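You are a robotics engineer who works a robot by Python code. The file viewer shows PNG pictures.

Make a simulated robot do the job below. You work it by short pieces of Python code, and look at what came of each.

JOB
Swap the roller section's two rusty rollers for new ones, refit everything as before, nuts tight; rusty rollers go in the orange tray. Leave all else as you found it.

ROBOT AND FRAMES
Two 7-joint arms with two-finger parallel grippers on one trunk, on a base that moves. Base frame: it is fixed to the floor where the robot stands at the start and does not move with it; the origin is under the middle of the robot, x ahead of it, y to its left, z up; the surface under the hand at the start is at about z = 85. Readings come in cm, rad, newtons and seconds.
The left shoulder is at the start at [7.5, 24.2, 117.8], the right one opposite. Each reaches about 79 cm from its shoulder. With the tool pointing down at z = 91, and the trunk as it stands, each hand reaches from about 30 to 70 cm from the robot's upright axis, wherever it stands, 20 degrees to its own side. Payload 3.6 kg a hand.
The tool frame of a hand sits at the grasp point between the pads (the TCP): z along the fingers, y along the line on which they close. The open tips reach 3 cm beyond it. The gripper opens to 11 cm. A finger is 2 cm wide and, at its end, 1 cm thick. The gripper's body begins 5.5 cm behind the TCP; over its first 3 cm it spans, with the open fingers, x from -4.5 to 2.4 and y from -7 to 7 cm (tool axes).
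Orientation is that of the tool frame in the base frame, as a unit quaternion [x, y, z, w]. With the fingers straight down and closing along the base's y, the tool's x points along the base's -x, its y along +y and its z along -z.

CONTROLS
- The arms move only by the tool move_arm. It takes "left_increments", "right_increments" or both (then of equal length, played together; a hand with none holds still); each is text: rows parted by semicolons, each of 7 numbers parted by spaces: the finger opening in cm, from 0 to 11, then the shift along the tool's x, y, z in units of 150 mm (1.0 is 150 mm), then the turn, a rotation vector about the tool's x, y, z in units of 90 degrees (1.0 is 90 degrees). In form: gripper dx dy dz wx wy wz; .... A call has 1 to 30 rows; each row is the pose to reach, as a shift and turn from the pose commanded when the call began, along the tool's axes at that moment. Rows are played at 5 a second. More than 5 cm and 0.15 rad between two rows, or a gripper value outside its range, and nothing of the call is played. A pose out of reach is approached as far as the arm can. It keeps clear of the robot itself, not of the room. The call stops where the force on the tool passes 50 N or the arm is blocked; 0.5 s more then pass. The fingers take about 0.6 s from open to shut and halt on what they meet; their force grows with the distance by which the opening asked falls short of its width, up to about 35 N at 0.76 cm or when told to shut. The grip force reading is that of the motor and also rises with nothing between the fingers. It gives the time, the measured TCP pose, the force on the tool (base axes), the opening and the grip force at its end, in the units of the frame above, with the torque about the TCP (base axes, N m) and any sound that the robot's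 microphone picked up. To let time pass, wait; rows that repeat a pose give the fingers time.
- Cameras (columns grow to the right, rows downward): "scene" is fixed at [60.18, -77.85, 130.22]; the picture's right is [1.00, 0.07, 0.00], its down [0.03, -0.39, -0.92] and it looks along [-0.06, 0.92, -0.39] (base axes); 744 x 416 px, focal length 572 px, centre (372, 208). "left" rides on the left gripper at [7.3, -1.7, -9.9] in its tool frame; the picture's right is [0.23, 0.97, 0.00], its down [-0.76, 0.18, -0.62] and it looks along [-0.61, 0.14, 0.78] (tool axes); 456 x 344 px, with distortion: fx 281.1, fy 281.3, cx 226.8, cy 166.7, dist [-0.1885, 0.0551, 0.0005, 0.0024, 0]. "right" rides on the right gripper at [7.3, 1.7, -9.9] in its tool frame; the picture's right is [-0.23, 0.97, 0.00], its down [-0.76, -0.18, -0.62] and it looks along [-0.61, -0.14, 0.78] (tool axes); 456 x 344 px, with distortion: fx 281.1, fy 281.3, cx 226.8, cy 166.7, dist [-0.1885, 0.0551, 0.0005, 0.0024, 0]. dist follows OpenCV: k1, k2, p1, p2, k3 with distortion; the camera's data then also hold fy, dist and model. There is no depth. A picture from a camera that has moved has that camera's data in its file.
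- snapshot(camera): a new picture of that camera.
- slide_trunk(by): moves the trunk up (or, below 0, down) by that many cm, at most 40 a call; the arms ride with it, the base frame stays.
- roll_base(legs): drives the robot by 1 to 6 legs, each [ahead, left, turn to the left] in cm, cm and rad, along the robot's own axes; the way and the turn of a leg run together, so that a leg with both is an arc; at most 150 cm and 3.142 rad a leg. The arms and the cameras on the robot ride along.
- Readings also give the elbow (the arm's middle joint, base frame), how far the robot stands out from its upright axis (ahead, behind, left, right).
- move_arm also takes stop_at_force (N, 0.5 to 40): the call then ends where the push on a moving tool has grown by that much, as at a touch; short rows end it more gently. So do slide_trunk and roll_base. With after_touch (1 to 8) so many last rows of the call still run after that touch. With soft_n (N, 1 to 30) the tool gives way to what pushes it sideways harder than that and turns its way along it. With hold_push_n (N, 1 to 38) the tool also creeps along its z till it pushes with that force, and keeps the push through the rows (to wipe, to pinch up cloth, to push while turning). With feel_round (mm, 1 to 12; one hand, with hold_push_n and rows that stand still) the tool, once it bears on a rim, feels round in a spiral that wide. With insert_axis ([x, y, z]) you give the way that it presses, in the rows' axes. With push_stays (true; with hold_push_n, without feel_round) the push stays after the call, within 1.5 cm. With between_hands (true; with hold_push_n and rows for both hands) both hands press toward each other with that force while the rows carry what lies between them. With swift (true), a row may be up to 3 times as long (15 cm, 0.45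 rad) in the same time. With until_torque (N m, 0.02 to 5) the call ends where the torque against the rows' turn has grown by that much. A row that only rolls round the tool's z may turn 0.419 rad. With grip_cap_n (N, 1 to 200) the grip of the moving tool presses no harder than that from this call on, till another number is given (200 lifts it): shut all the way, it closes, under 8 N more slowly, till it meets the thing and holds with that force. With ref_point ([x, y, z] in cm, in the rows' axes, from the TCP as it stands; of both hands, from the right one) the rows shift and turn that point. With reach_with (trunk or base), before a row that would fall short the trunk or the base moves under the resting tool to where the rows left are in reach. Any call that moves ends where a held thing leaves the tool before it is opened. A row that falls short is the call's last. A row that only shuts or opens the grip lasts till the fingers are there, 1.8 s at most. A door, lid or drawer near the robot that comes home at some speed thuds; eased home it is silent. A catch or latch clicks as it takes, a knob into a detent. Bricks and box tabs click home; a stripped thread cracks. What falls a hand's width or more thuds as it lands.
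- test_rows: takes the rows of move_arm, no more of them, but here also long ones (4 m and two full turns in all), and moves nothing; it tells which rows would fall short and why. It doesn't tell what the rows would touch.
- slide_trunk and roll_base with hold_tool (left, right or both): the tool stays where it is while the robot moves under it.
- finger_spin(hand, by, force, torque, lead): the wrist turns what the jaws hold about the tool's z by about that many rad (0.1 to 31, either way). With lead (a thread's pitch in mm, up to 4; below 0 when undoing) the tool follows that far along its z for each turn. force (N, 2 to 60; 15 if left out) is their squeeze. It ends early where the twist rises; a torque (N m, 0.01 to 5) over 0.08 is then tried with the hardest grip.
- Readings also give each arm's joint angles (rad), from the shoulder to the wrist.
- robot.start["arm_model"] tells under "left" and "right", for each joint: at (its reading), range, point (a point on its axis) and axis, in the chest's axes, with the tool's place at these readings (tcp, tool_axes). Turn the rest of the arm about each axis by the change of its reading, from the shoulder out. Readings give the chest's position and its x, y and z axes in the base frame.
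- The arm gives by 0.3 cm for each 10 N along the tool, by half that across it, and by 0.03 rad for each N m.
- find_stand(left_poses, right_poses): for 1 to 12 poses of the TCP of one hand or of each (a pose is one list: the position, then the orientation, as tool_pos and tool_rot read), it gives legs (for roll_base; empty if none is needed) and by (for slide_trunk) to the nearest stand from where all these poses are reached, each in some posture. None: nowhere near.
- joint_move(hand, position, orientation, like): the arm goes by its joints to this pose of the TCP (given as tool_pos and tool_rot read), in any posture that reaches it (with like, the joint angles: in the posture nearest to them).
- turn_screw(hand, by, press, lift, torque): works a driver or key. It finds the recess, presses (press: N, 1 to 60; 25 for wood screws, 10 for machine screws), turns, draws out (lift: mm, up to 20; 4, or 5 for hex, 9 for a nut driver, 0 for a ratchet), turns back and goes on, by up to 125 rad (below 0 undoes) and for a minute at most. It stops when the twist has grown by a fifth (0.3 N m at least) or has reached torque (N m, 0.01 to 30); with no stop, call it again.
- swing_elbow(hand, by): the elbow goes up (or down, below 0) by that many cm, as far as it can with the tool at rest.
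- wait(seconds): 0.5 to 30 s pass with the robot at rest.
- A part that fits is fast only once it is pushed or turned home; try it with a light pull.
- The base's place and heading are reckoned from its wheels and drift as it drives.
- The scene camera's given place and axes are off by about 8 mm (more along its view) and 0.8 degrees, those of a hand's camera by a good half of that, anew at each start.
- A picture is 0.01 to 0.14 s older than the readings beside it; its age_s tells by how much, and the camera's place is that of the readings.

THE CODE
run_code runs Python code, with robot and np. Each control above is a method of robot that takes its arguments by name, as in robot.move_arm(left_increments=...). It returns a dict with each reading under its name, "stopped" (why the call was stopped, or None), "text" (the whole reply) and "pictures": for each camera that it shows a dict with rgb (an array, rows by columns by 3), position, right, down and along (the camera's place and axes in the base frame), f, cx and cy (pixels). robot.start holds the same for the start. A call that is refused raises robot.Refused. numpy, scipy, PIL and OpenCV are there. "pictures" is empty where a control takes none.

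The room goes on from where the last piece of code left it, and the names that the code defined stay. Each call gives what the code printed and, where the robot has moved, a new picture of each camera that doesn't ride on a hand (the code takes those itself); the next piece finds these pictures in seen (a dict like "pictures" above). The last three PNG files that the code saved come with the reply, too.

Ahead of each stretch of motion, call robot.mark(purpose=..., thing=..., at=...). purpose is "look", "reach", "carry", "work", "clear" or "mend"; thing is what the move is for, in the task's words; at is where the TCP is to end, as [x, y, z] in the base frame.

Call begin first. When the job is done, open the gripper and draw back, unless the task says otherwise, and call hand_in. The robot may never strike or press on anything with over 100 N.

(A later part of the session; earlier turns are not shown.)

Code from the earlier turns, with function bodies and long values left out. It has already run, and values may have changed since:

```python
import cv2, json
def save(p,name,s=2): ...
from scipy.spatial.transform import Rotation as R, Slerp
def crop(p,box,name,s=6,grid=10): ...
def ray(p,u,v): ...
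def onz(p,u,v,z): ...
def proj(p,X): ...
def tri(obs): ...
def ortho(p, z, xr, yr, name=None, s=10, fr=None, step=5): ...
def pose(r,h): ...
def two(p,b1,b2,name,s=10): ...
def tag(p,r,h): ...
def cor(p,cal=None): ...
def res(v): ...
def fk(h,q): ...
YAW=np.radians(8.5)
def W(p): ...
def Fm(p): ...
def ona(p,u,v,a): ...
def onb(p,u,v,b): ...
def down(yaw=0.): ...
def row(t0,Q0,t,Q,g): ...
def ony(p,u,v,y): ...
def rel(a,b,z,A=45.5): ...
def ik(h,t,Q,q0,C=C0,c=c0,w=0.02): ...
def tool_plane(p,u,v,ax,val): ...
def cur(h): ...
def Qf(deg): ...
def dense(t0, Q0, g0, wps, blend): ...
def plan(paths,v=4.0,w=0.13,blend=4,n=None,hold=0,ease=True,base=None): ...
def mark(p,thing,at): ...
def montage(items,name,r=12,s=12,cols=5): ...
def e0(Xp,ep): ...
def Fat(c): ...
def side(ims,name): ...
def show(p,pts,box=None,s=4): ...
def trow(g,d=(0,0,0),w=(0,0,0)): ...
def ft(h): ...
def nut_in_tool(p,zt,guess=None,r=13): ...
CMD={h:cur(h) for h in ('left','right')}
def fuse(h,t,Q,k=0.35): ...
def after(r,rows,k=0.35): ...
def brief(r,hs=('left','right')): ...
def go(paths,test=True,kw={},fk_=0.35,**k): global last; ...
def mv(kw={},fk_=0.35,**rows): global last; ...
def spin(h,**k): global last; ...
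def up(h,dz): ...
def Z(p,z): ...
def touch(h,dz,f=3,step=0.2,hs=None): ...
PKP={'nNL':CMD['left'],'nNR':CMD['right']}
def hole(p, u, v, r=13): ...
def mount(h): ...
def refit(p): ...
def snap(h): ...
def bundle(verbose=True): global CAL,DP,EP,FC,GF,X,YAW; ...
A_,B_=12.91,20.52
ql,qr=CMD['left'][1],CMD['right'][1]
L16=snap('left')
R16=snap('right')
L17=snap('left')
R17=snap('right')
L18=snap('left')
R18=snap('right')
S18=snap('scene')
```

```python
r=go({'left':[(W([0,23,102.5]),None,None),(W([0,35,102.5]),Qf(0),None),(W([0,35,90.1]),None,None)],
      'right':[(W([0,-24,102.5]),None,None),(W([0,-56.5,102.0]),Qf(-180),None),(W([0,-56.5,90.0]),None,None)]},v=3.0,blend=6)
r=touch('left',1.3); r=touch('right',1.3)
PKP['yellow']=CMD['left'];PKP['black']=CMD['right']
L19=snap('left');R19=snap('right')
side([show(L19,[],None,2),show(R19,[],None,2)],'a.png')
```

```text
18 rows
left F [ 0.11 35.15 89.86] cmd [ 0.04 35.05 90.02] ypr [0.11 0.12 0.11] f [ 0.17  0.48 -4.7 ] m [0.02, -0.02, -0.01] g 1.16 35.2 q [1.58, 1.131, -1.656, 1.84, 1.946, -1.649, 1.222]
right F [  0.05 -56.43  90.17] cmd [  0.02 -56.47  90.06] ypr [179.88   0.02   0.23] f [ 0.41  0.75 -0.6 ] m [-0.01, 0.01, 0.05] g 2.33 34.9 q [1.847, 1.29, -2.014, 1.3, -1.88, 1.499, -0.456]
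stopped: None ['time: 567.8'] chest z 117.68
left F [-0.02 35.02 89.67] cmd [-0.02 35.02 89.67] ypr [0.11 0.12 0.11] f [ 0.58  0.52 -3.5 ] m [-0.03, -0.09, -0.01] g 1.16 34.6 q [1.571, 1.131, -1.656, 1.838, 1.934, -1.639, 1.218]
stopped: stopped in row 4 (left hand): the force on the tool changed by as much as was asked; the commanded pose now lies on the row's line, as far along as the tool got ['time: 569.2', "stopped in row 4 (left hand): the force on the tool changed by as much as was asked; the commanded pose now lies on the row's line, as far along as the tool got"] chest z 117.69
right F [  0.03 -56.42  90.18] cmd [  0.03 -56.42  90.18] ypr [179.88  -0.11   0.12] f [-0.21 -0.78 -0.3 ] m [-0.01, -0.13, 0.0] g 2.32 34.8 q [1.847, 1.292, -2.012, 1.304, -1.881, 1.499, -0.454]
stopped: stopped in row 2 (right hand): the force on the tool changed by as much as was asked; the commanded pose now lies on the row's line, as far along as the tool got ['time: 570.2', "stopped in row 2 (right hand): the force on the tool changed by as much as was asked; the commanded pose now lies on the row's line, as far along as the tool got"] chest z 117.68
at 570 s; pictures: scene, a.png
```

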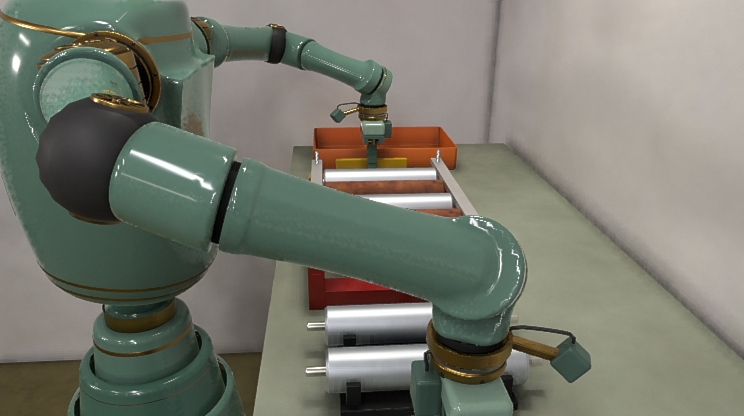

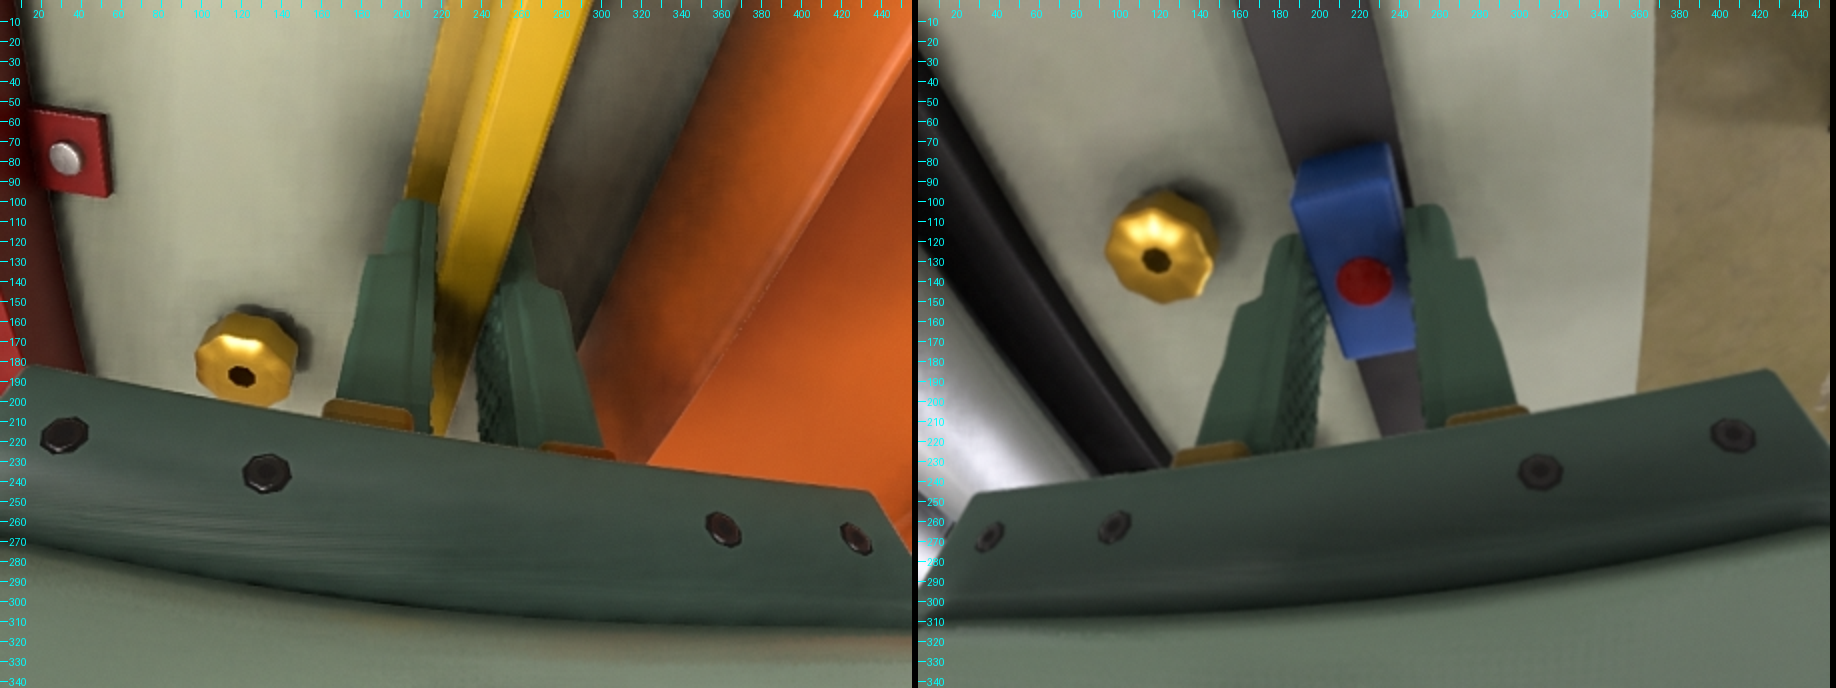

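```python
side([show(R18,[],(150,0,290,225),4),show(R19,[],(150,0,290,225),4)],'a.png')
def redc(p):
    c=p['rgb'].astype(int); m=((c[...,0]-c[...,1]>45)&(c[...,0]-c[...,2]>35)).astype(np.uint8); m[:,:205]=0;m[:,242:]=0;m[:110]=0;m[175:]=0
    n,lab,stt,cen=cv2.connectedComponentsWithStats(m); k=1+np.argmax(stt[1:,4]); return cen[k],stt[k]
for p in (R17,R18,R19): print(redc(p))
print(tool_plane(R17,*redc(R17)[0],2,98.09-97.34),tool_plane(R19,*redc(R19)[0],0,0))
print(Fm(R19['tp']),Fm(L19['tp']))
```

```text
(array([221.9 , 151.47]), array([210, 141,  25,  22, 415], dtype=int32))
(array([222.36, 151.32]), array([210, 141,  26,  22, 453], dtype=int32))
(array([222.46, 140.59]), array([210, 130,  26,  22, 470], dtype=int32))
[-0.09 -0.06  0.75] [ 0.   -0.02  1.54]
[  0.04 -56.42  90.12] [-0.1  35.02 89.54]
at 570 s; pictures: a.png
```

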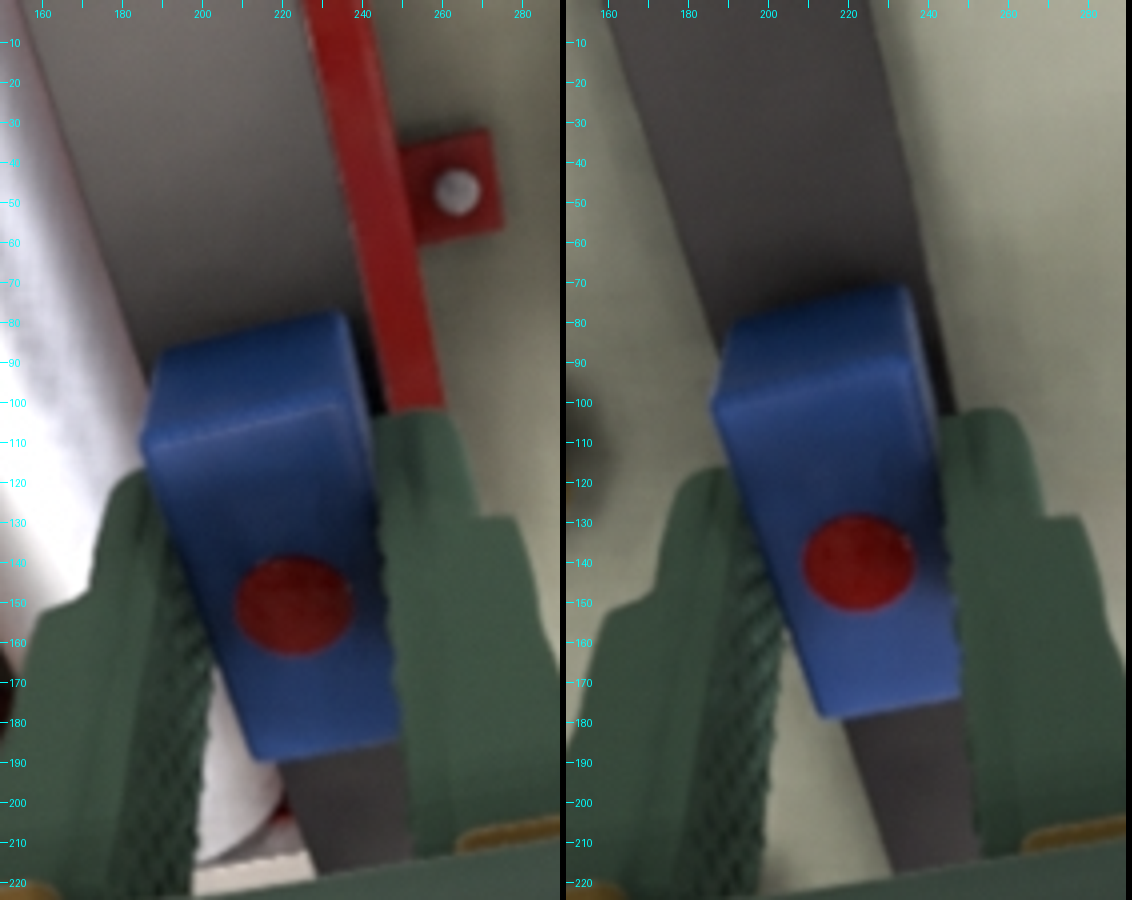

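```python
mark('clear','cross bars',CMD['left'][0])
r=mv(left=[trow(2.8),trow(2.8)],right=[trow(4.2),trow(4.2)])
L20=snap('left');R20=snap('right')
KB=19.0
mark('reach','far keeper bar',W([A_,KB,95.65]))
ql,qr=CMD['left'][1],CMD['right'][1]
r=go({'left':[(up('left',4.5),ql,None),(W([3,33,103.5]),None,None),(W([A_,KB,103.5]),Qf(-90),3.8),(W([A_,KB,100]),None,None)],
      'right':[(up('right',3.5),qr,None),(W([2,-52,103]),None,None),(W([A_,-KB,103.5]),Qf(-90),3.8),(W([A_,-KB,100]),None,None)]},v=3.8,blend=5)
L21=snap('left');R21=snap('right');S21=snap('scene')
side([show(L21,[W([A_,B_,96.3])],None,2),show(R21,[W([A_,-B_,96.3])],None,2)],'a.png')
side([ortho(cor(L21),93.7,(8,18),(14,25),None,60,fr=W,step=1),ortho(cor(R21),93.7,(8,18),(-25,-14),None,60,fr=W,step=1)],'b.png')
side([show(L20,[],None,2),show(R20,[],None,2)],'c.png')
```

```text
left F [-0.03 34.92 89.53] cmd [-0.02 34.99 89.62] ypr [0.11 0.12 0.11] f [-0.42 -0.14  0.  ] m [-0.03, 0.0, 0.0] g 2.78 0.0 q [1.571, 1.129, -1.656, 1.838, 1.937, -1.642, 1.222]
right F [  0.01 -56.42  90.17] cmd [  0.02 -56.42  90.18] ypr [179.88  -0.11   0.12] f [-0.11 -0.08  0.1 ] m [0.0, 0.01, 0.03] g 4.24 0.0 q [1.845, 1.292, -2.012, 1.302, -1.881, 1.499, -0.454]
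stopped: None ['time: 570.9'] chest z 117.69
17 rows
left F [ 12.92  18.76 100.14] cmd [ 12.91  18.92 100.05] ypr [-90.08   0.01   0.16] f [-0.68  0.2  -1.  ] m [-0.02, 0.01, -0.03] g 3.77 0.0 q [1.632, 0.482, -1.354, 1.26, 2.161, -2.115, -0.084]
right F [ 12.85 -19.15  99.91] cmd [ 12.89 -19.05  99.97] ypr [-89.91   0.26   0.22] f [0.36 1.06 1.3 ] m [0.01, 0.0, 0.0] g 3.81 0.1 q [1.918, 0.492, -1.868, 1.26, -1.866, 1.719, -1.374]
stopped: None ['time: 574.7'] chest z 117.98
at 575 s; pictures: scene, a.png, b.png, c.png
```

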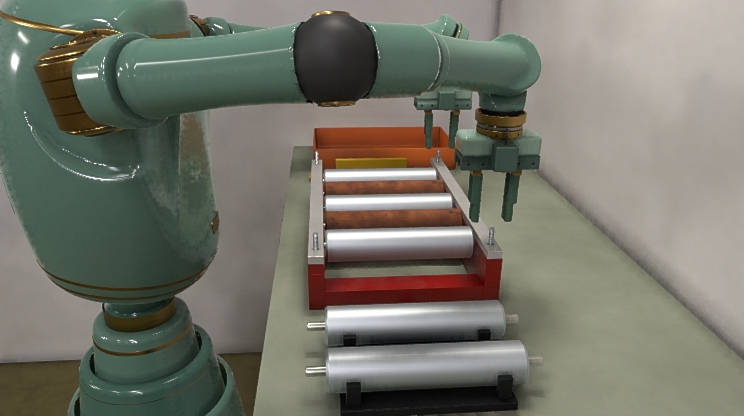

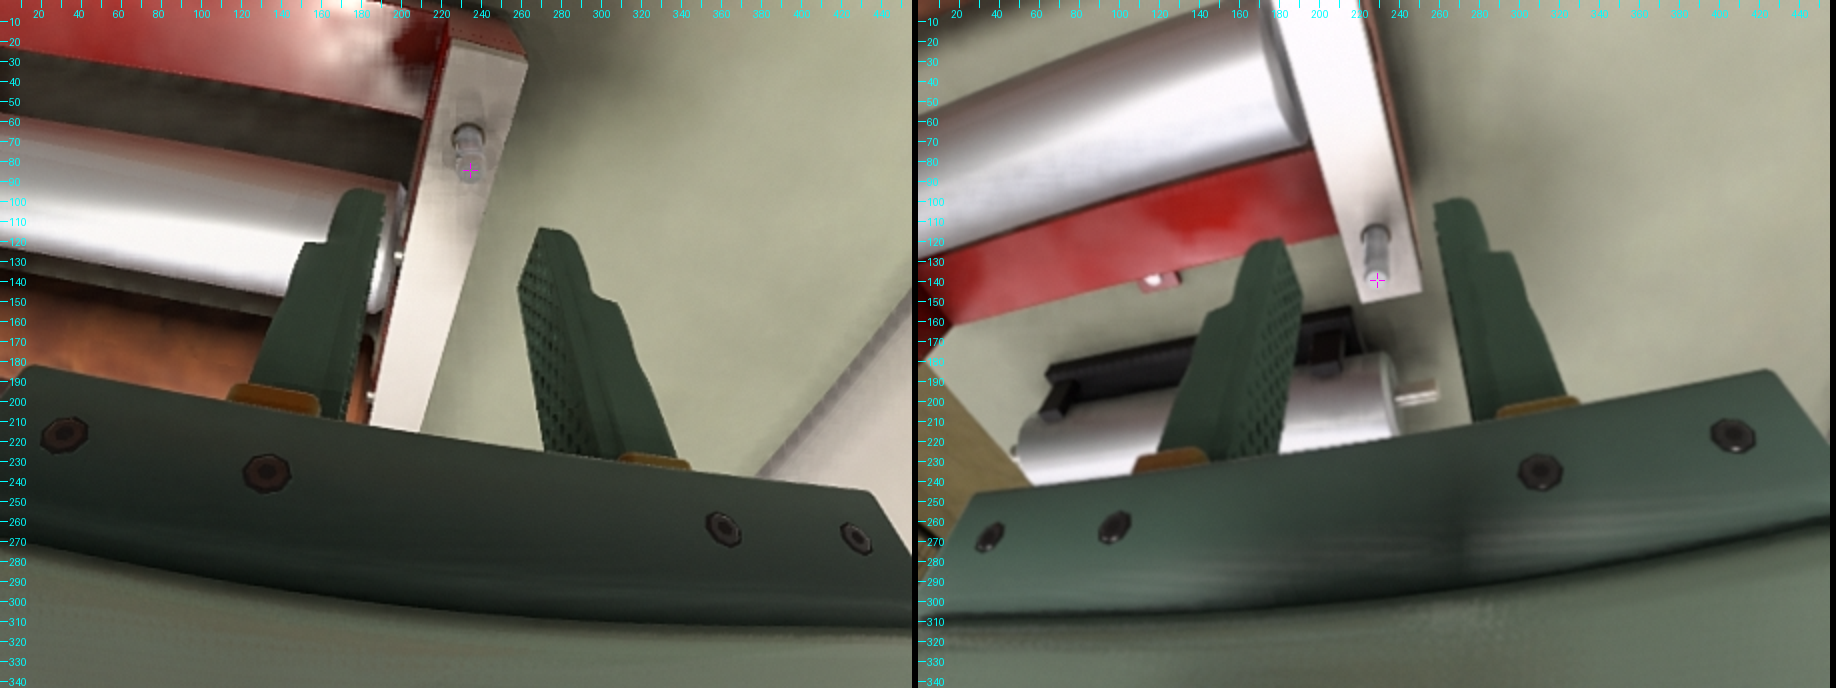

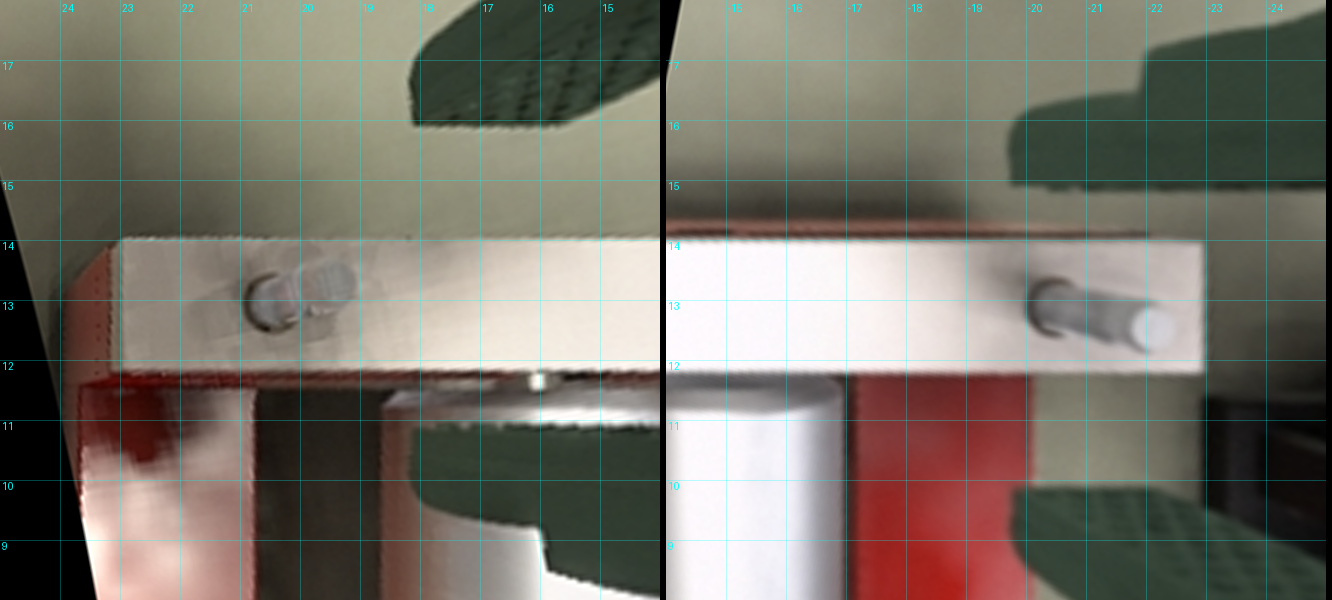

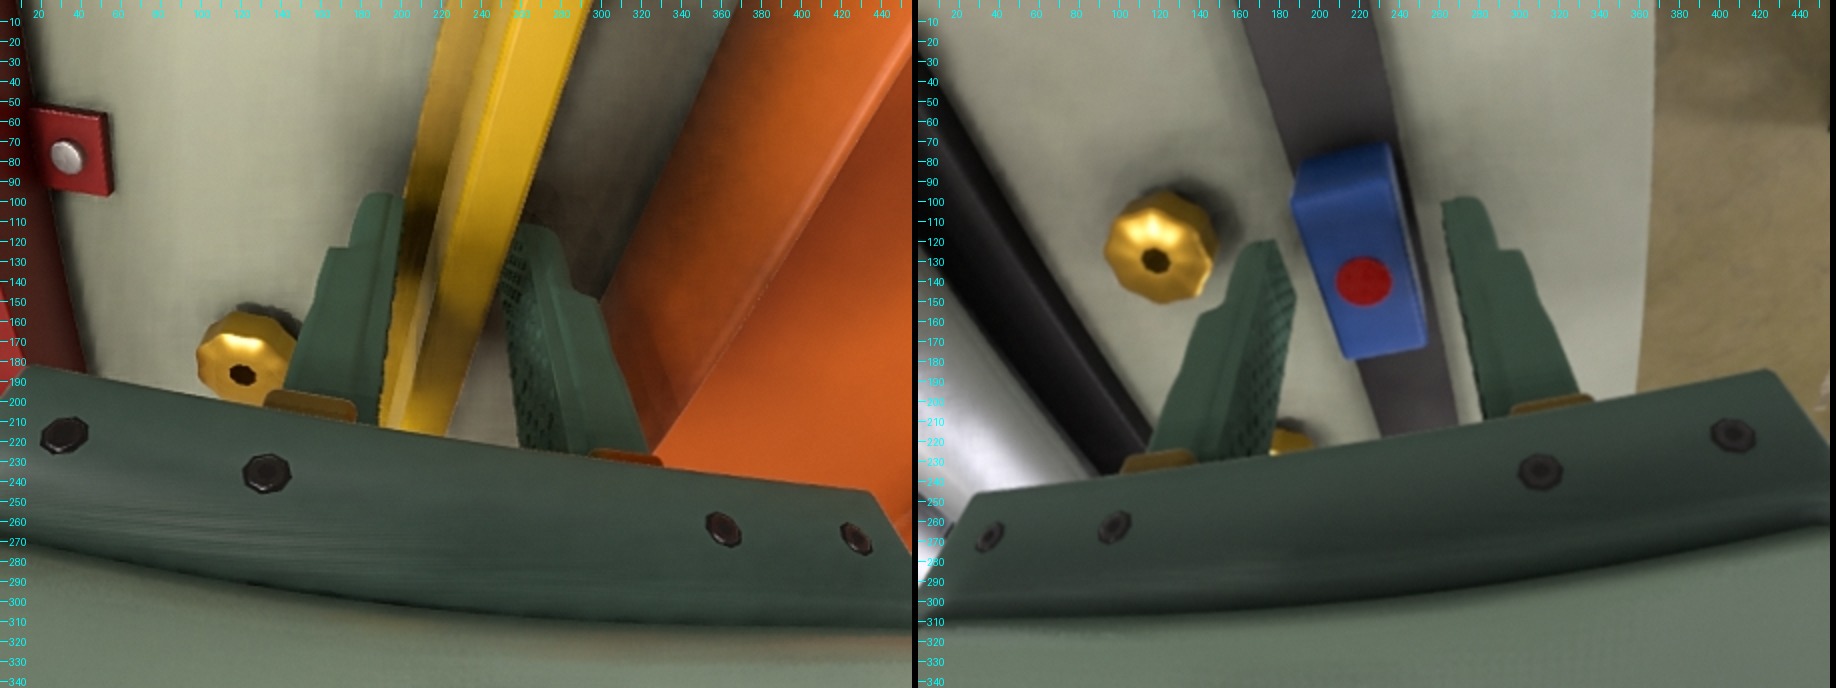

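```python
r=go({'left':[(W([A_,KB,95.72]),Qf(-90),3.6)],'right':[(W([A_,-KB,95.72]),Qf(-90),3.6)]},v=1.6)
L22=snap('left');R22=snap('right'); print(Fm(L22['tp']),Fm(R22['tp']))
side([ortho(cor(L22),93.7,(9,17),(16,24),None,80,fr=W,step=1),ortho(cor(R22),93.7,(9,17),(-24,-16),None,80,fr=W,step=1)],'b.png')
S22=snap('scene'); show(S22,[],(460,215,525,275),12).save('a.png')
```

```text
5 rows
left F [12.98 19.19 95.59] cmd [12.93 19.07 95.67] ypr [-90.08   0.17   0.15] f [-0.54  0.48  0.4 ] m [0.0, 0.0, -0.03] g 3.59 0.0 q [1.538, 0.48, -1.342, 1.244, 2.046, -2.03, -0.155]
right F [ 12.82 -18.97  95.65] cmd [ 12.88 -18.99  95.7 ] ypr [-89.83  -0.22   0.26] f [-1.02 -0.05  0.8 ] m [0.0, 0.0, 0.01] g 3.65 0.1 q [1.834, 0.49, -1.866, 1.264, -1.89, 1.63, -1.319]
stopped: None ['time: 576.4'] chest z 117.98
[12.93 19.22 95.54] [ 12.87 -19.1   95.64]
at 576 s; pictures: scene, b.png, a.png
```

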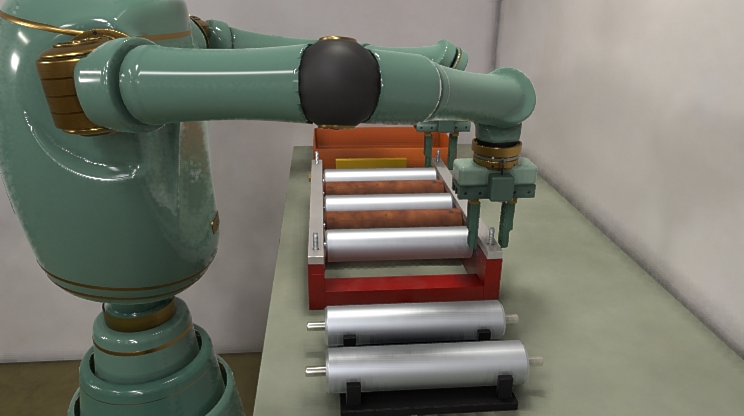

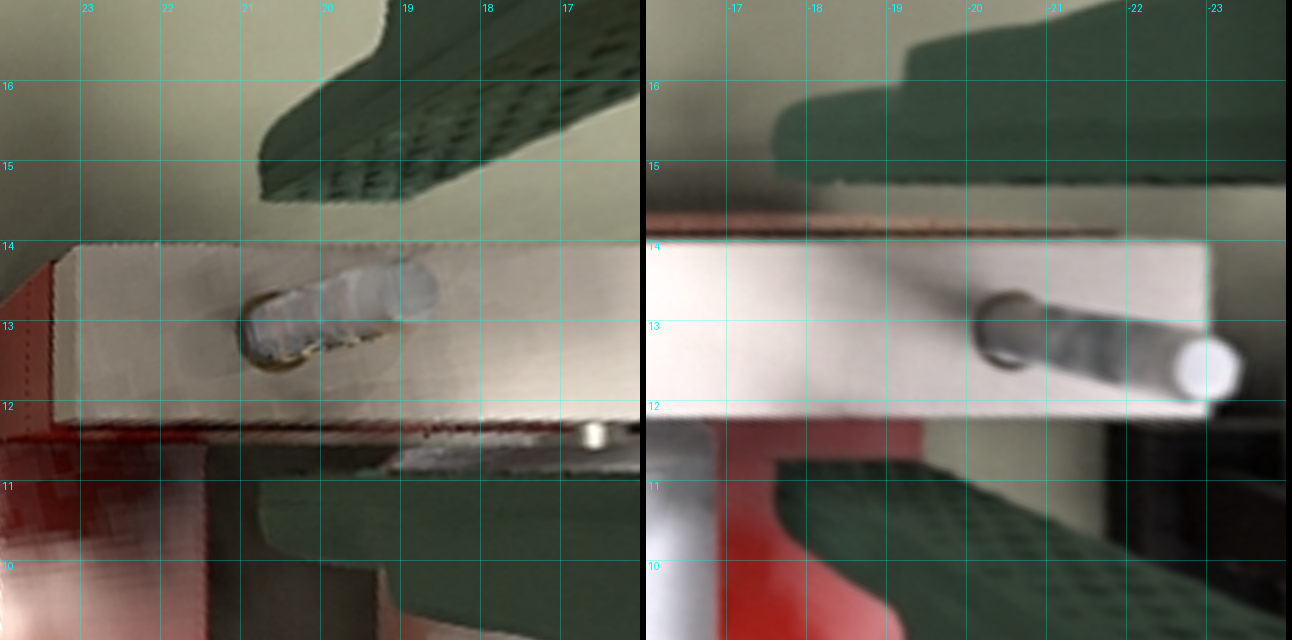

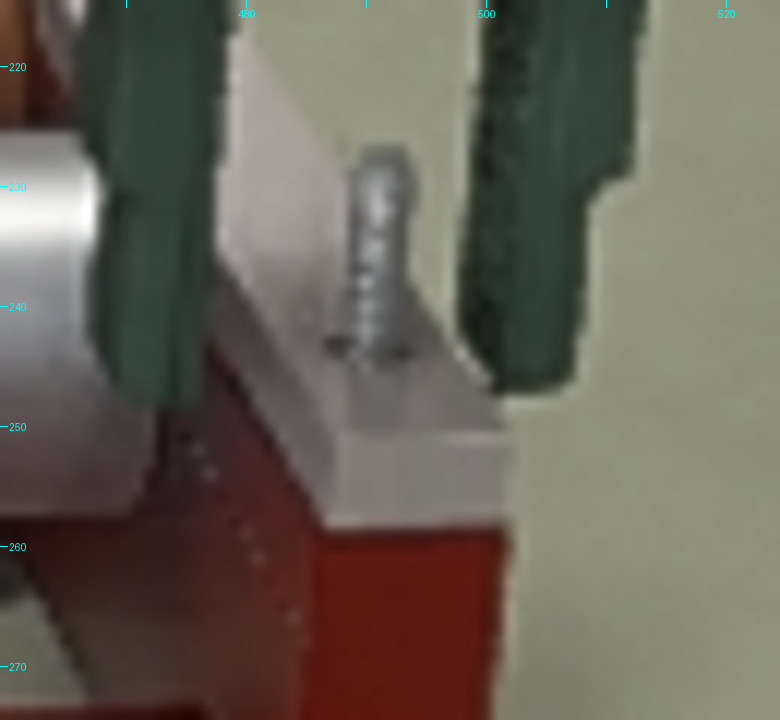

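```python
d=(0,0,-0.1)
r=mv(left=[trow(2.6,d),trow(0,d),trow(0,d)],right=[trow(2.6),trow(0),trow(0)])
L23=snap('left');R23=snap('right'); print(Fm(L23['tp']),Fm(R23['tp']))
mark('carry','far keeper bar',W([19.3,KB,88.2]))
r=go({h:[(up(h,4.9),None,None)] for h in CMD},v=0.6,kw=dict(stop_at_force=15))
L24=snap('left');R24=snap('right');S24=snap('scene'); print(Fm(L24['tp']),Fm(R24['tp']))
side([show(L23,[],(160,40,300,220),4),show(L24,[],(160,40,300,220),4),show(R23,[],(160,40,300,220),4),show(R24,[],(160,40,300,220),4)],'a.png')
```

```text
left F [12.96 19.1  95.57] cmd [12.94 19.08 95.7 ] ypr [-90.15  -0.24   0.1 ] f [-0.18  0.83  0.  ] m [-0.07, -0.11, -0.1] g 2.17 34.8 q [1.536, 0.483, -1.342, 1.258, 2.039, -2.025, -0.15]
right F [ 12.71 -19.06  95.62] cmd [ 12.82 -19.01  95.67] ypr [-89.91  -0.17  -0.15] f [-0.36 -1.06  0.  ] m [-0.08, 0.09, 0.03] g 2.12 35.2 q [1.836, 0.487, -1.871, 1.264, -1.894, 1.634, -1.318]
stopped: None ['time: 577.3'] chest z 117.97
[12.87 19.09 95.62] [ 12.76 -19.08  95.61]
11 rows
left F [ 12.93  19.17 100.49] cmd [ 12.94  19.11 100.56] ypr [-90.15  -0.23   0.26] f [ 0.04  3.73 -1.5 ] m [0.11, 0.0, -0.02] g 2.17 35.0 q [1.639, 0.49, -1.354, 1.265, 2.168, -2.122, -0.084]
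right F [ 12.77 -19.02 100.42] cmd [ 12.8  -19.01 100.52] ypr [-89.91  -0.17  -0.15] f [-0.8  -4.13 -1.3 ] m [-0.09, -0.03, 0.02] g 2.12 34.8 q [1.93, 0.489, -1.871, 1.271, -1.868, 1.726, -1.363]
stopped: None ['time: 580.0'] chest z 117.98
[ 12.89  19.21 100.55] [ 12.78 -19.03 100.47]
at 580 s; pictures: scene
```

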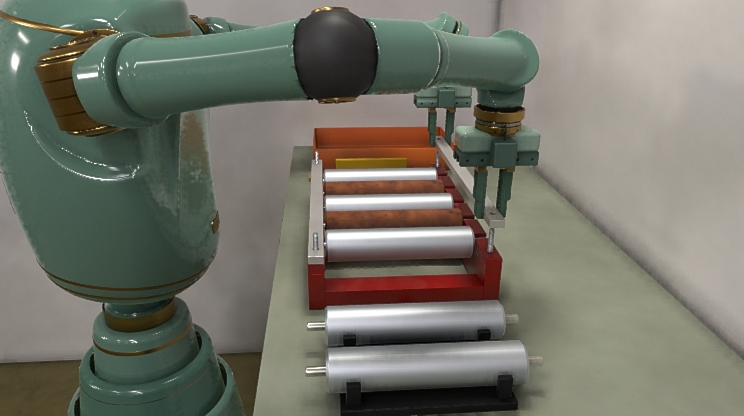

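```python
side([show(L23,[],(180,40,280,220),4),show(L24,[],(180,40,280,220),4),show(R23,[],(180,40,280,220),4),show(R24,[],(180,40,280,220),4)],'k1.png')
def shift(h,da=0,db=0,dz=0): return CMD[h][0]+R.from_euler('z',YAW).apply([da,db,dz])
paths={h:[(shift(h,6.4,0,0.3),None,None),(shift(h,6.4,0,-11.6),None,None)] for h in CMD}
rows,g,N=plan(paths,base=CMD,v=1.8,blend=2.5); print(N,robot.test_rows(**rows)['text'])
```

```text
12 every row is in reach
at 580 s; pictures: scene, k1.png
```

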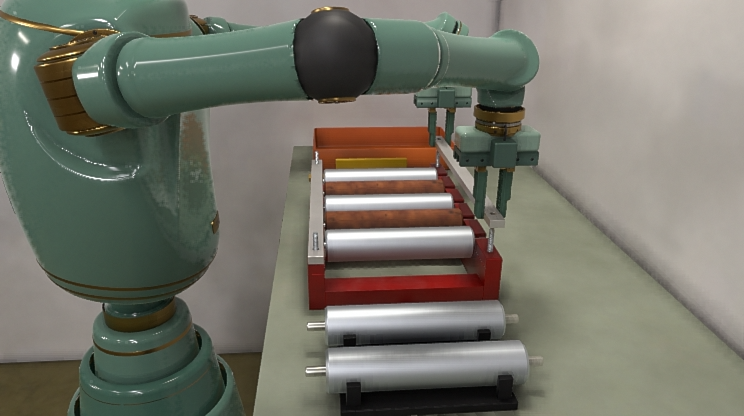

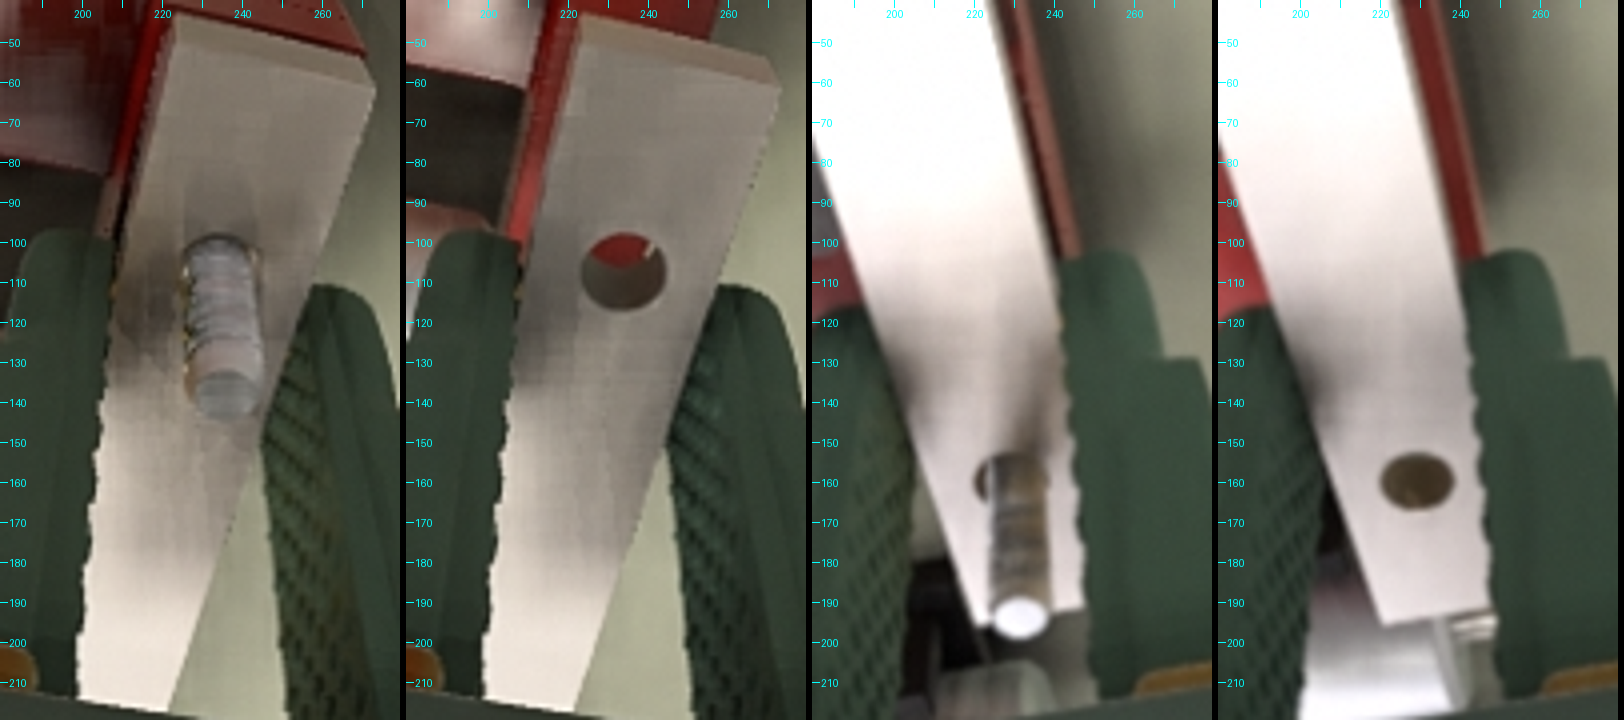

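```python
paths={h:[(shift(h,6.65,0,0.3),None,None),(shift(h,6.65,0,-11.7),None,None)] for h in CMD}
r=go(paths,v=1.6,blend=2.5)
r=touch('left',1.2,hs=['left','right'],step=0.15)
L25=snap('left');R25=snap('right');S25=snap('scene'); print(Fm(L25['tp']),Fm(R25['tp']))
side([show(L24,[],(180,40,280,220),4),show(L25,[],(180,40,280,220),4),show(R24,[],(180,40,280,220),4),show(R25,[],(180,40,280,220),4)],'k2.png')
```

```text
14 rows
left F [19.54 19.11 88.93] cmd [19.57 19.11 88.89] ypr [-90.08  -0.18  -0.31] f [-0.11  5.47 -1.5 ] m [-0.14, -0.11, -0.04] g 2.17 34.7 q [1.482, 0.178, -1.29, 0.574, 1.808, -1.798, -0.634]
right F [ 19.53 -18.91  88.69] cmd [ 19.48 -18.98  88.77] ypr [-89.83  -0.07   0.09] f [ 0.   -5.56 -2.4 ] m [0.07, 0.05, 0.05] g 2.12 34.7 q [1.641, 0.178, -1.876, 0.567, -1.813, 1.585, -1.669]
stopped: None ['time: 583.1'] chest z 118.0
left F [19.56 19.09 88.11] cmd [19.56 19.09 88.11] ypr [-89.99  -0.26  -0.22] f [-0.56  3.11 -0.7 ] m [-0.06, -0.1, -0.02] g 2.17 34.9 q [1.485, 0.173, -1.319, 0.562, 1.82, -1.777, -0.646]
right F [ 19.53 -19.07  87.98] cmd [ 19.53 -19.07  87.98] ypr [-89.83   0.    -0.  ] f [ 0.36 -3.08 -0.2 ] m [0.01, 0.09, -0.01] g 2.12 35.0 q [1.632, 0.171, -1.876, 0.553, -1.812, 1.576, -1.67]
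stopped: stopped in row 7 (right hand): the force on the tool changed by as much as was asked; the commanded pose now lies on the row's line, as far along as the tool got ['time: 585.0', "stopped in row 7 (right hand): the force on the tool changed by as much as was asked; the commanded pose now lies on the row's line, as far along as the tool got"] chest z 117.73
[19.57 19.11 88.11] [ 19.55 -19.08  88.03]
at 585 s; pictures: scene, k2.png
```

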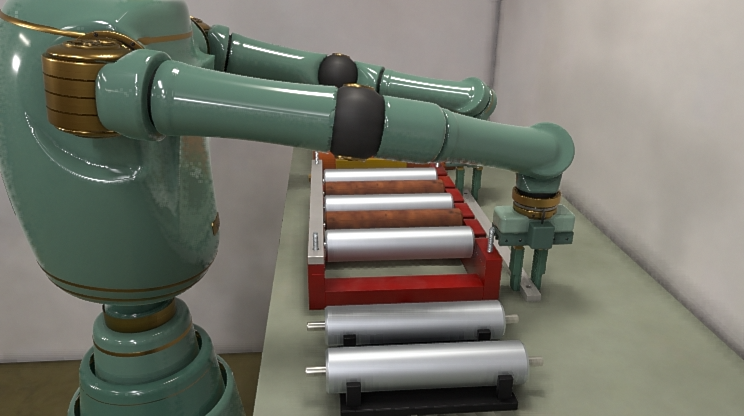

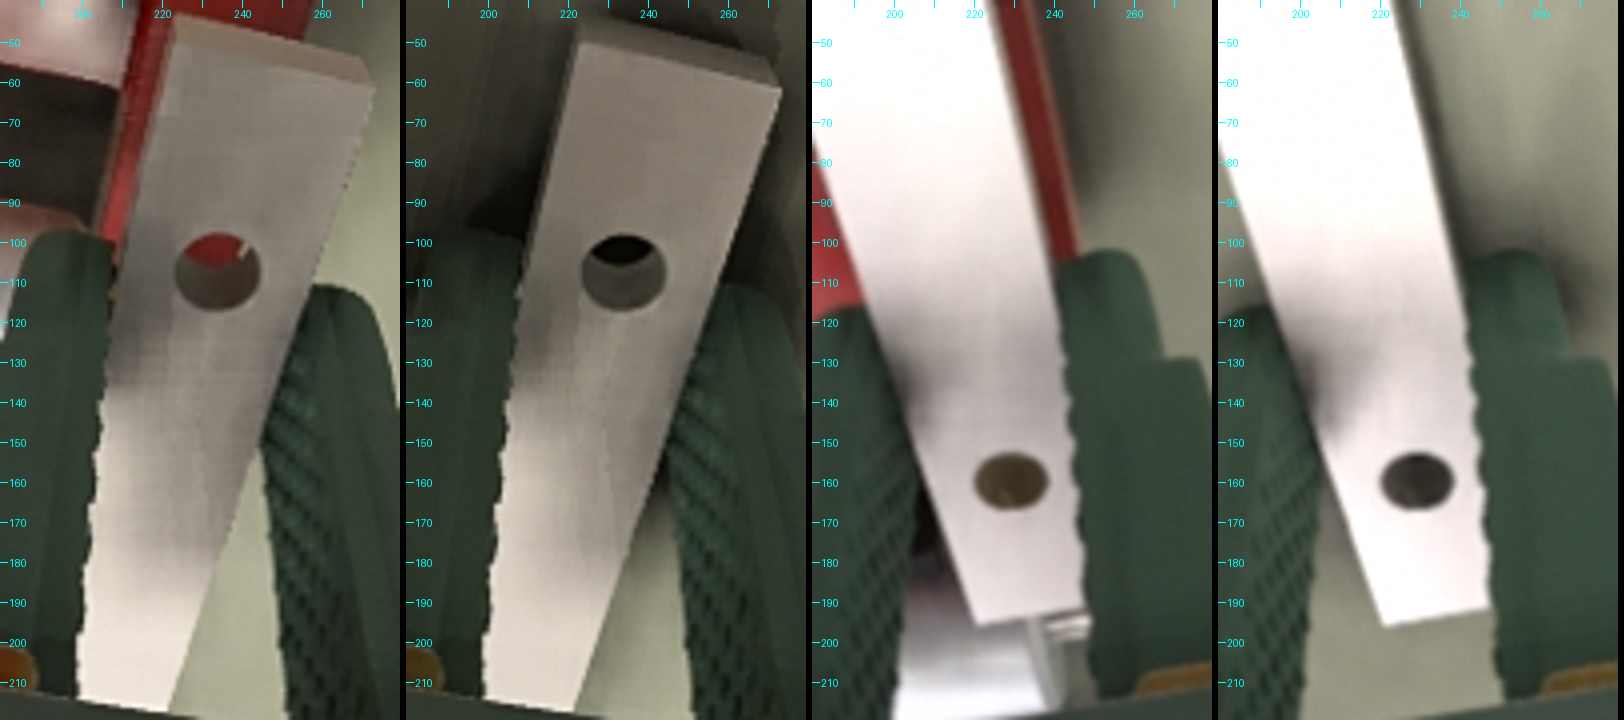

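```python
PKP['kF']={h:CMD[h] for h in CMD}
mark('clear','far keeper bar',CMD['left'][0])
r=mv(left=[trow(3.6),trow(3.6)],right=[trow(3.6),trow(3.6)])
mark('reach','near keeper bar',W([-A_,KB,95.7]))
r=go({h:[(W([19.5,s*KB,101.5]),None,None),(W([-A_,s*KB,101.5]),Qf(-90),None),(W([-A_,s*KB,98.6]),None,None)] for h,s in (('left',1),('right',-1))},v=3.8,blend=4)
L26=snap('left');R26=snap('right'); print(Fm(L26['tp']),Fm(R26['tp']))
side([ortho(cor(L26),93.7,(-17,-9),(16,24),None,80,fr=W,step=1),ortho(cor(R26),93.7,(-17,-9),(-24,-16),None,80,fr=W,step=1)],'k3.png')
```

```text
left F [19.5  18.98 88.11] cmd [19.54 19.05 88.11] ypr [-89.99  -0.26  -0.22] f [ 0.2  -0.74 -0.3 ] m [0.0, 0.0, -0.01] g 3.55 0.0 q [1.485, 0.171, -1.319, 0.564, 1.822, -1.777, -0.642]
right F [ 19.46 -18.84  88.11] cmd [ 19.51 -18.99  88.03] ypr [-89.83   0.    -0.  ] f [0.21 0.07 0.  ] m [-0.03, -0.04, 0.01] g 3.55 0.1 q [1.632, 0.168, -1.876, 0.553, -1.812, 1.578, -1.67]
stopped: None ['time: 585.8'] chest z 117.74
15 rows
left F [-12.85  18.77  98.69] cmd [-12.89  18.92  98.63] ypr [-90.08   0.17   0.15] f [ 0.57 -0.28 -0.1 ] m [0.01, 0.0, 0.0] g 3.55 0.0 q [1.67, 0.913, -1.491, 2.433, 2.231, -1.984, 0.604]
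right F [-12.86 -19.13  98.55] cmd [-12.89 -19.04  98.58] ypr [-89.83   0.    -0.  ] f [-0.4  -0.65 -0.1 ] m [0.02, -0.01, 0.04] g 3.55 0.2 q [1.986, 0.927, -1.84, 2.438, -2.035, 1.7, -0.606]
stopped: None ['time: 589.4'] chest z 117.54
[-12.9   18.87  98.73] [-12.84 -19.06  98.51]
at 589 s; pictures: scene, k3.png
```

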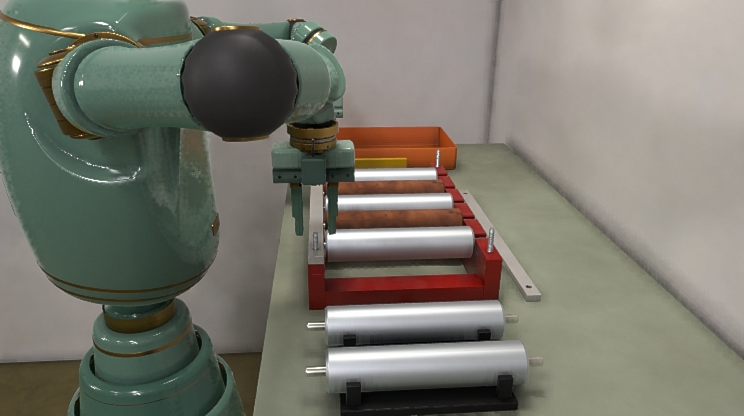

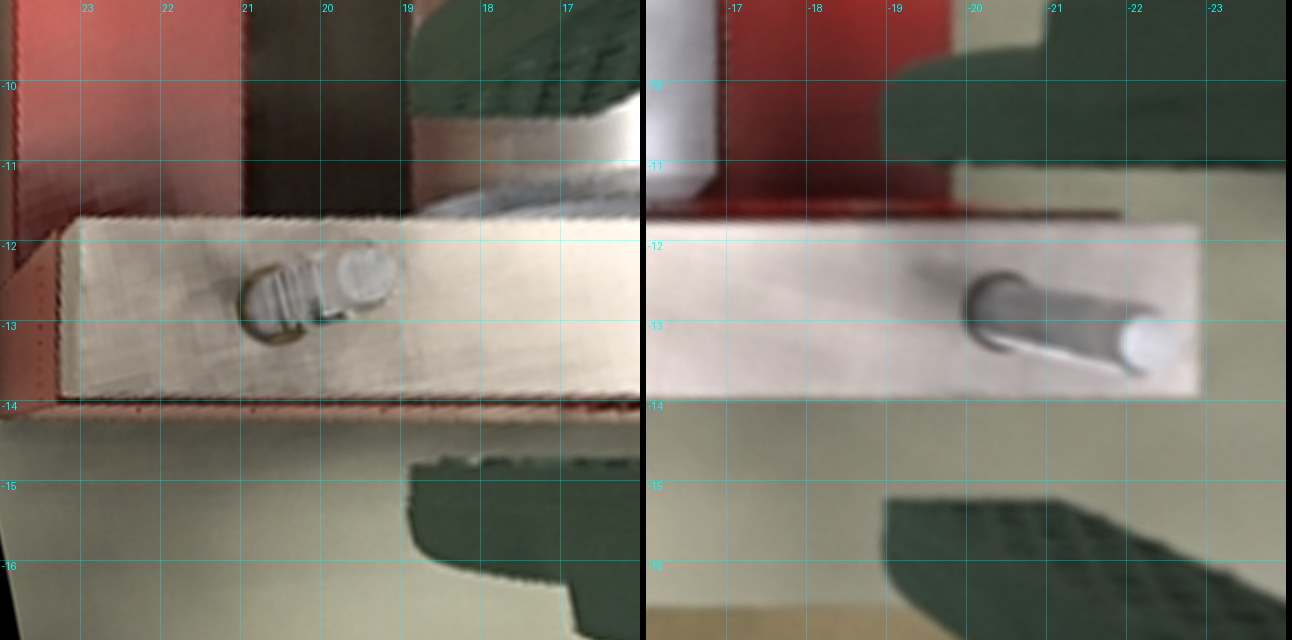

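```python
r=go({'left':[(W([-12.87,19.1,95.78]),Qf(-90),None)],'right':[(W([-12.9,-KB,95.75]),Qf(-90),None)]},v=1.4)
r=mv(left=[trow(2.6),trow(0),trow(0)],right=[trow(2.6),trow(0),trow(0)])
L27=snap('left');R27=snap('right'); print(Fm(L27['tp']),Fm(R27['tp']))
mark('carry','near keeper bar',W([19.55,KB,89.4]))
r=go({h:[(up(h,5.2),None,None)] for h in CMD},v=0.6,kw=dict(stop_at_force=15))
L28=snap('left');R28=snap('right');S28=snap('scene'); print(Fm(L28['tp']),Fm(R28['tp']))
side([show(L27,[],(180,40,280,220),4),show(L28,[],(180,40,280,220),4),show(R27,[],(180,40,280,220),4),show(R28,[],(180,40,280,220),4)],'k4.png')
```

```text
5 rows
left F [-12.68  19.14  95.99] cmd [-12.81  19.11  95.85] ypr [-90.08   0.17   0.15] f [-0.68  0.91 -0.2 ] m [0.01, 0.02, 0.01] g 3.55 0.1 q [1.578, 0.923, -1.508, 2.424, 2.11, -1.957, 0.565]
right F [-12.93 -19.01  95.67] cmd [-12.91 -19.01  95.72] ypr [-89.83   0.    -0.  ] f [-0.23  0.54 -0.4 ] m [-0.03, -0.01, 0.04] g 3.55 0.1 q [1.915, 0.913, -1.881, 2.433, -2.117, 1.653, -0.564]
stopped: None ['time: 590.7'] chest z 117.54
left F [-12.71  19.15  96.  ] cmd [-12.77  19.13  95.9 ] ypr [-90.08   0.17   0.15] f [-1.56 -0.99  0.9 ] m [-0.08, -0.04, -0.02] g 2.19 35.2 q [1.578, 0.923, -1.508, 2.423, 2.11, -1.957, 0.564]
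right F [-12.96 -19.    95.67] cmd [-12.93 -19.    95.7 ] ypr [-89.99  -0.01  -0.16] f [-0.72 -0.1   1.9 ] m [0.02, 0.04, -0.01] g 2.18 35.1 q [1.915, 0.913, -1.881, 2.433, -2.117, 1.653, -0.564]
stopped: None ['time: 592.5'] chest z 117.55
[-12.72  19.15  95.95] [-12.9  -18.97  95.63]
11 rows
left F [-12.86  19.08 100.99] cmd [-12.8   19.11 101.06] ypr [-89.83   0.16  -0.01] f [-0.15  0.33 -2.2 ] m [-0.2, -0.04, 0.04] g 2.19 34.5 q [1.747, 0.925, -1.48, 2.424, 2.323, -1.998, 0.597]
right F [-12.81 -18.85 100.88] cmd [-12.88 -18.95 100.9 ] ypr [-89.83  -0.02  -0.32] f [ 0.35 -1.77 -3.  ] m [0.02, 0.03, 0.06] g 2.18 35.4 q [2.03, 0.923, -1.791, 2.428, -1.976, 1.751, -0.639]
stopped: None ['time: 595.2'] chest z 117.54
[-12.88  19.2  101.  ] [-12.77 -18.85 100.81]
at 595 s; pictures: scene, k4.png
```

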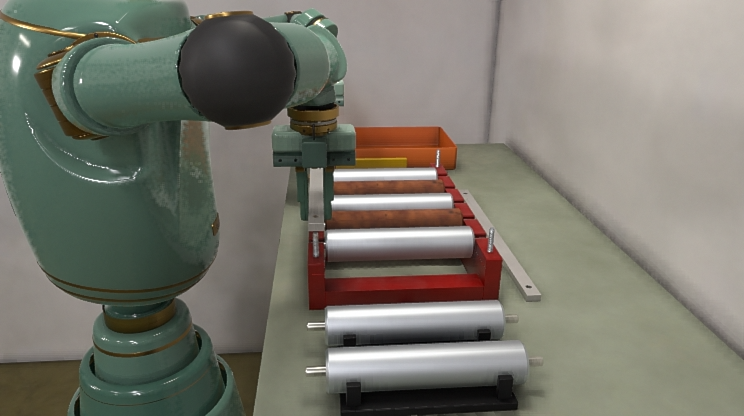

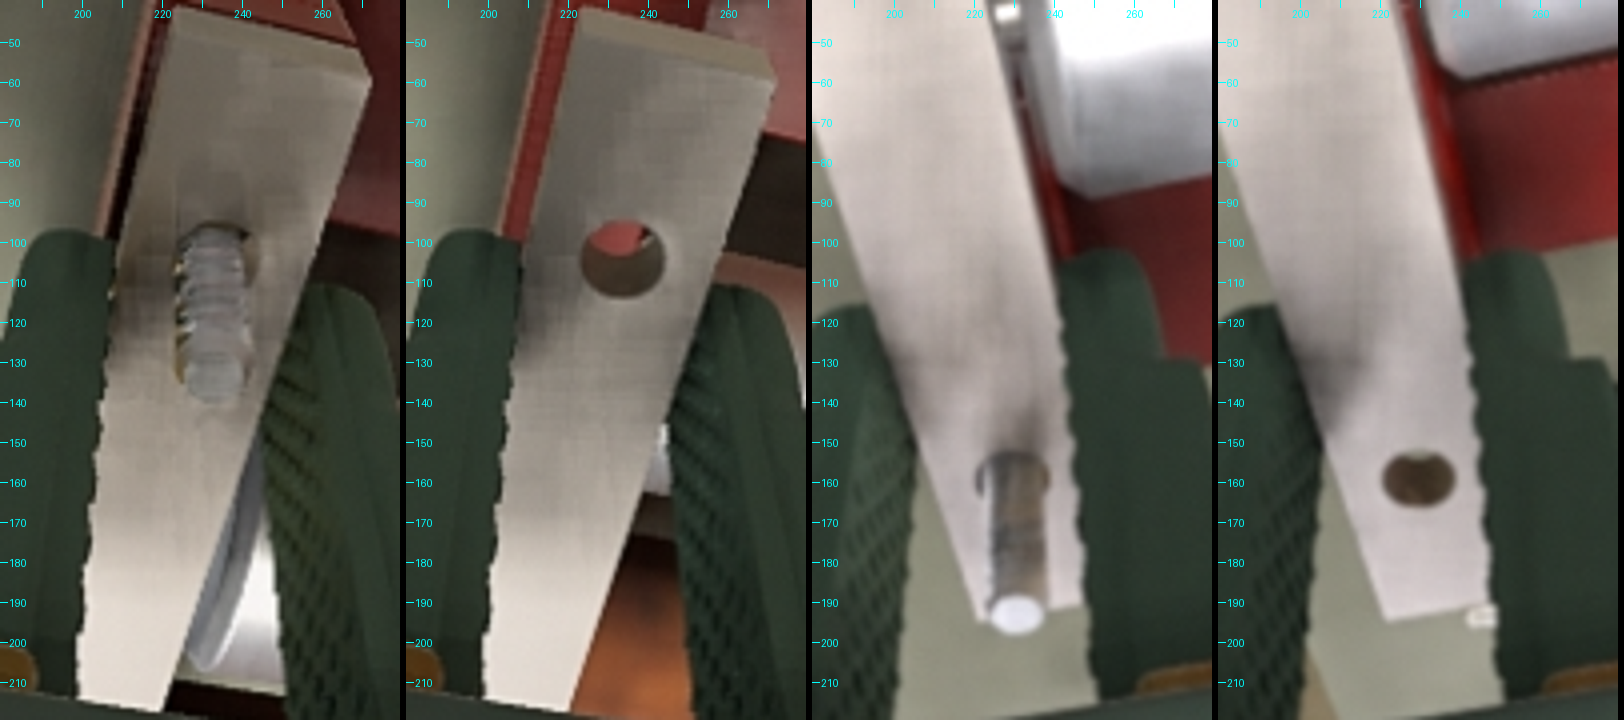

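```python
da=19.55+12.84
paths={h:[(shift(h,3,0,0.6),None,None),(shift(h,da,0,0.6),None,None),(shift(h,da,0,-10.3),None,None)] for h in CMD}
r=go(paths,v=2.0,blend=2.5)
L29=snap('left');R29=snap('right');S29=snap('scene'); print(Fm(L29['tp']),Fm(R29['tp']))
side([show(L28,[],(180,20,280,220),4),show(L29,[],(180,20,280,220),4),show(R28,[],(180,20,280,220),4),show(R29,[],(180,20,280,220),4)],'k5.png')
show(S29,[],(490,240,570,315),10).save('k6.png')
```

```text
24 rows
left F [19.52 19.3  90.64] cmd [19.56 19.18 90.72] ypr [-90.08   0.24  -0.1 ] f [ 0.48 -1.59 -2.1 ] m [-0.12, -0.09, 0.07] g 2.19 34.9 q [1.515, 0.194, -1.285, 0.609, 1.847, -1.861, -0.588]
right F [ 19.53 -18.68  90.63] cmd [ 19.51 -18.85  90.61] ypr [-89.83   0.1    0.24] f [-0.63  2.62 -1.5 ] m [0.22, 0.08, 0.16] g 2.18 34.8 q [1.682, 0.194, -1.873, 0.607, -1.819, 1.621, -1.665]
stopped: None ['time: 600.6'] chest z 117.73
[19.52 19.3  90.65] [ 19.58 -18.75  90.59]
at 601 s; pictures: scene, k5.png, k6.png
```

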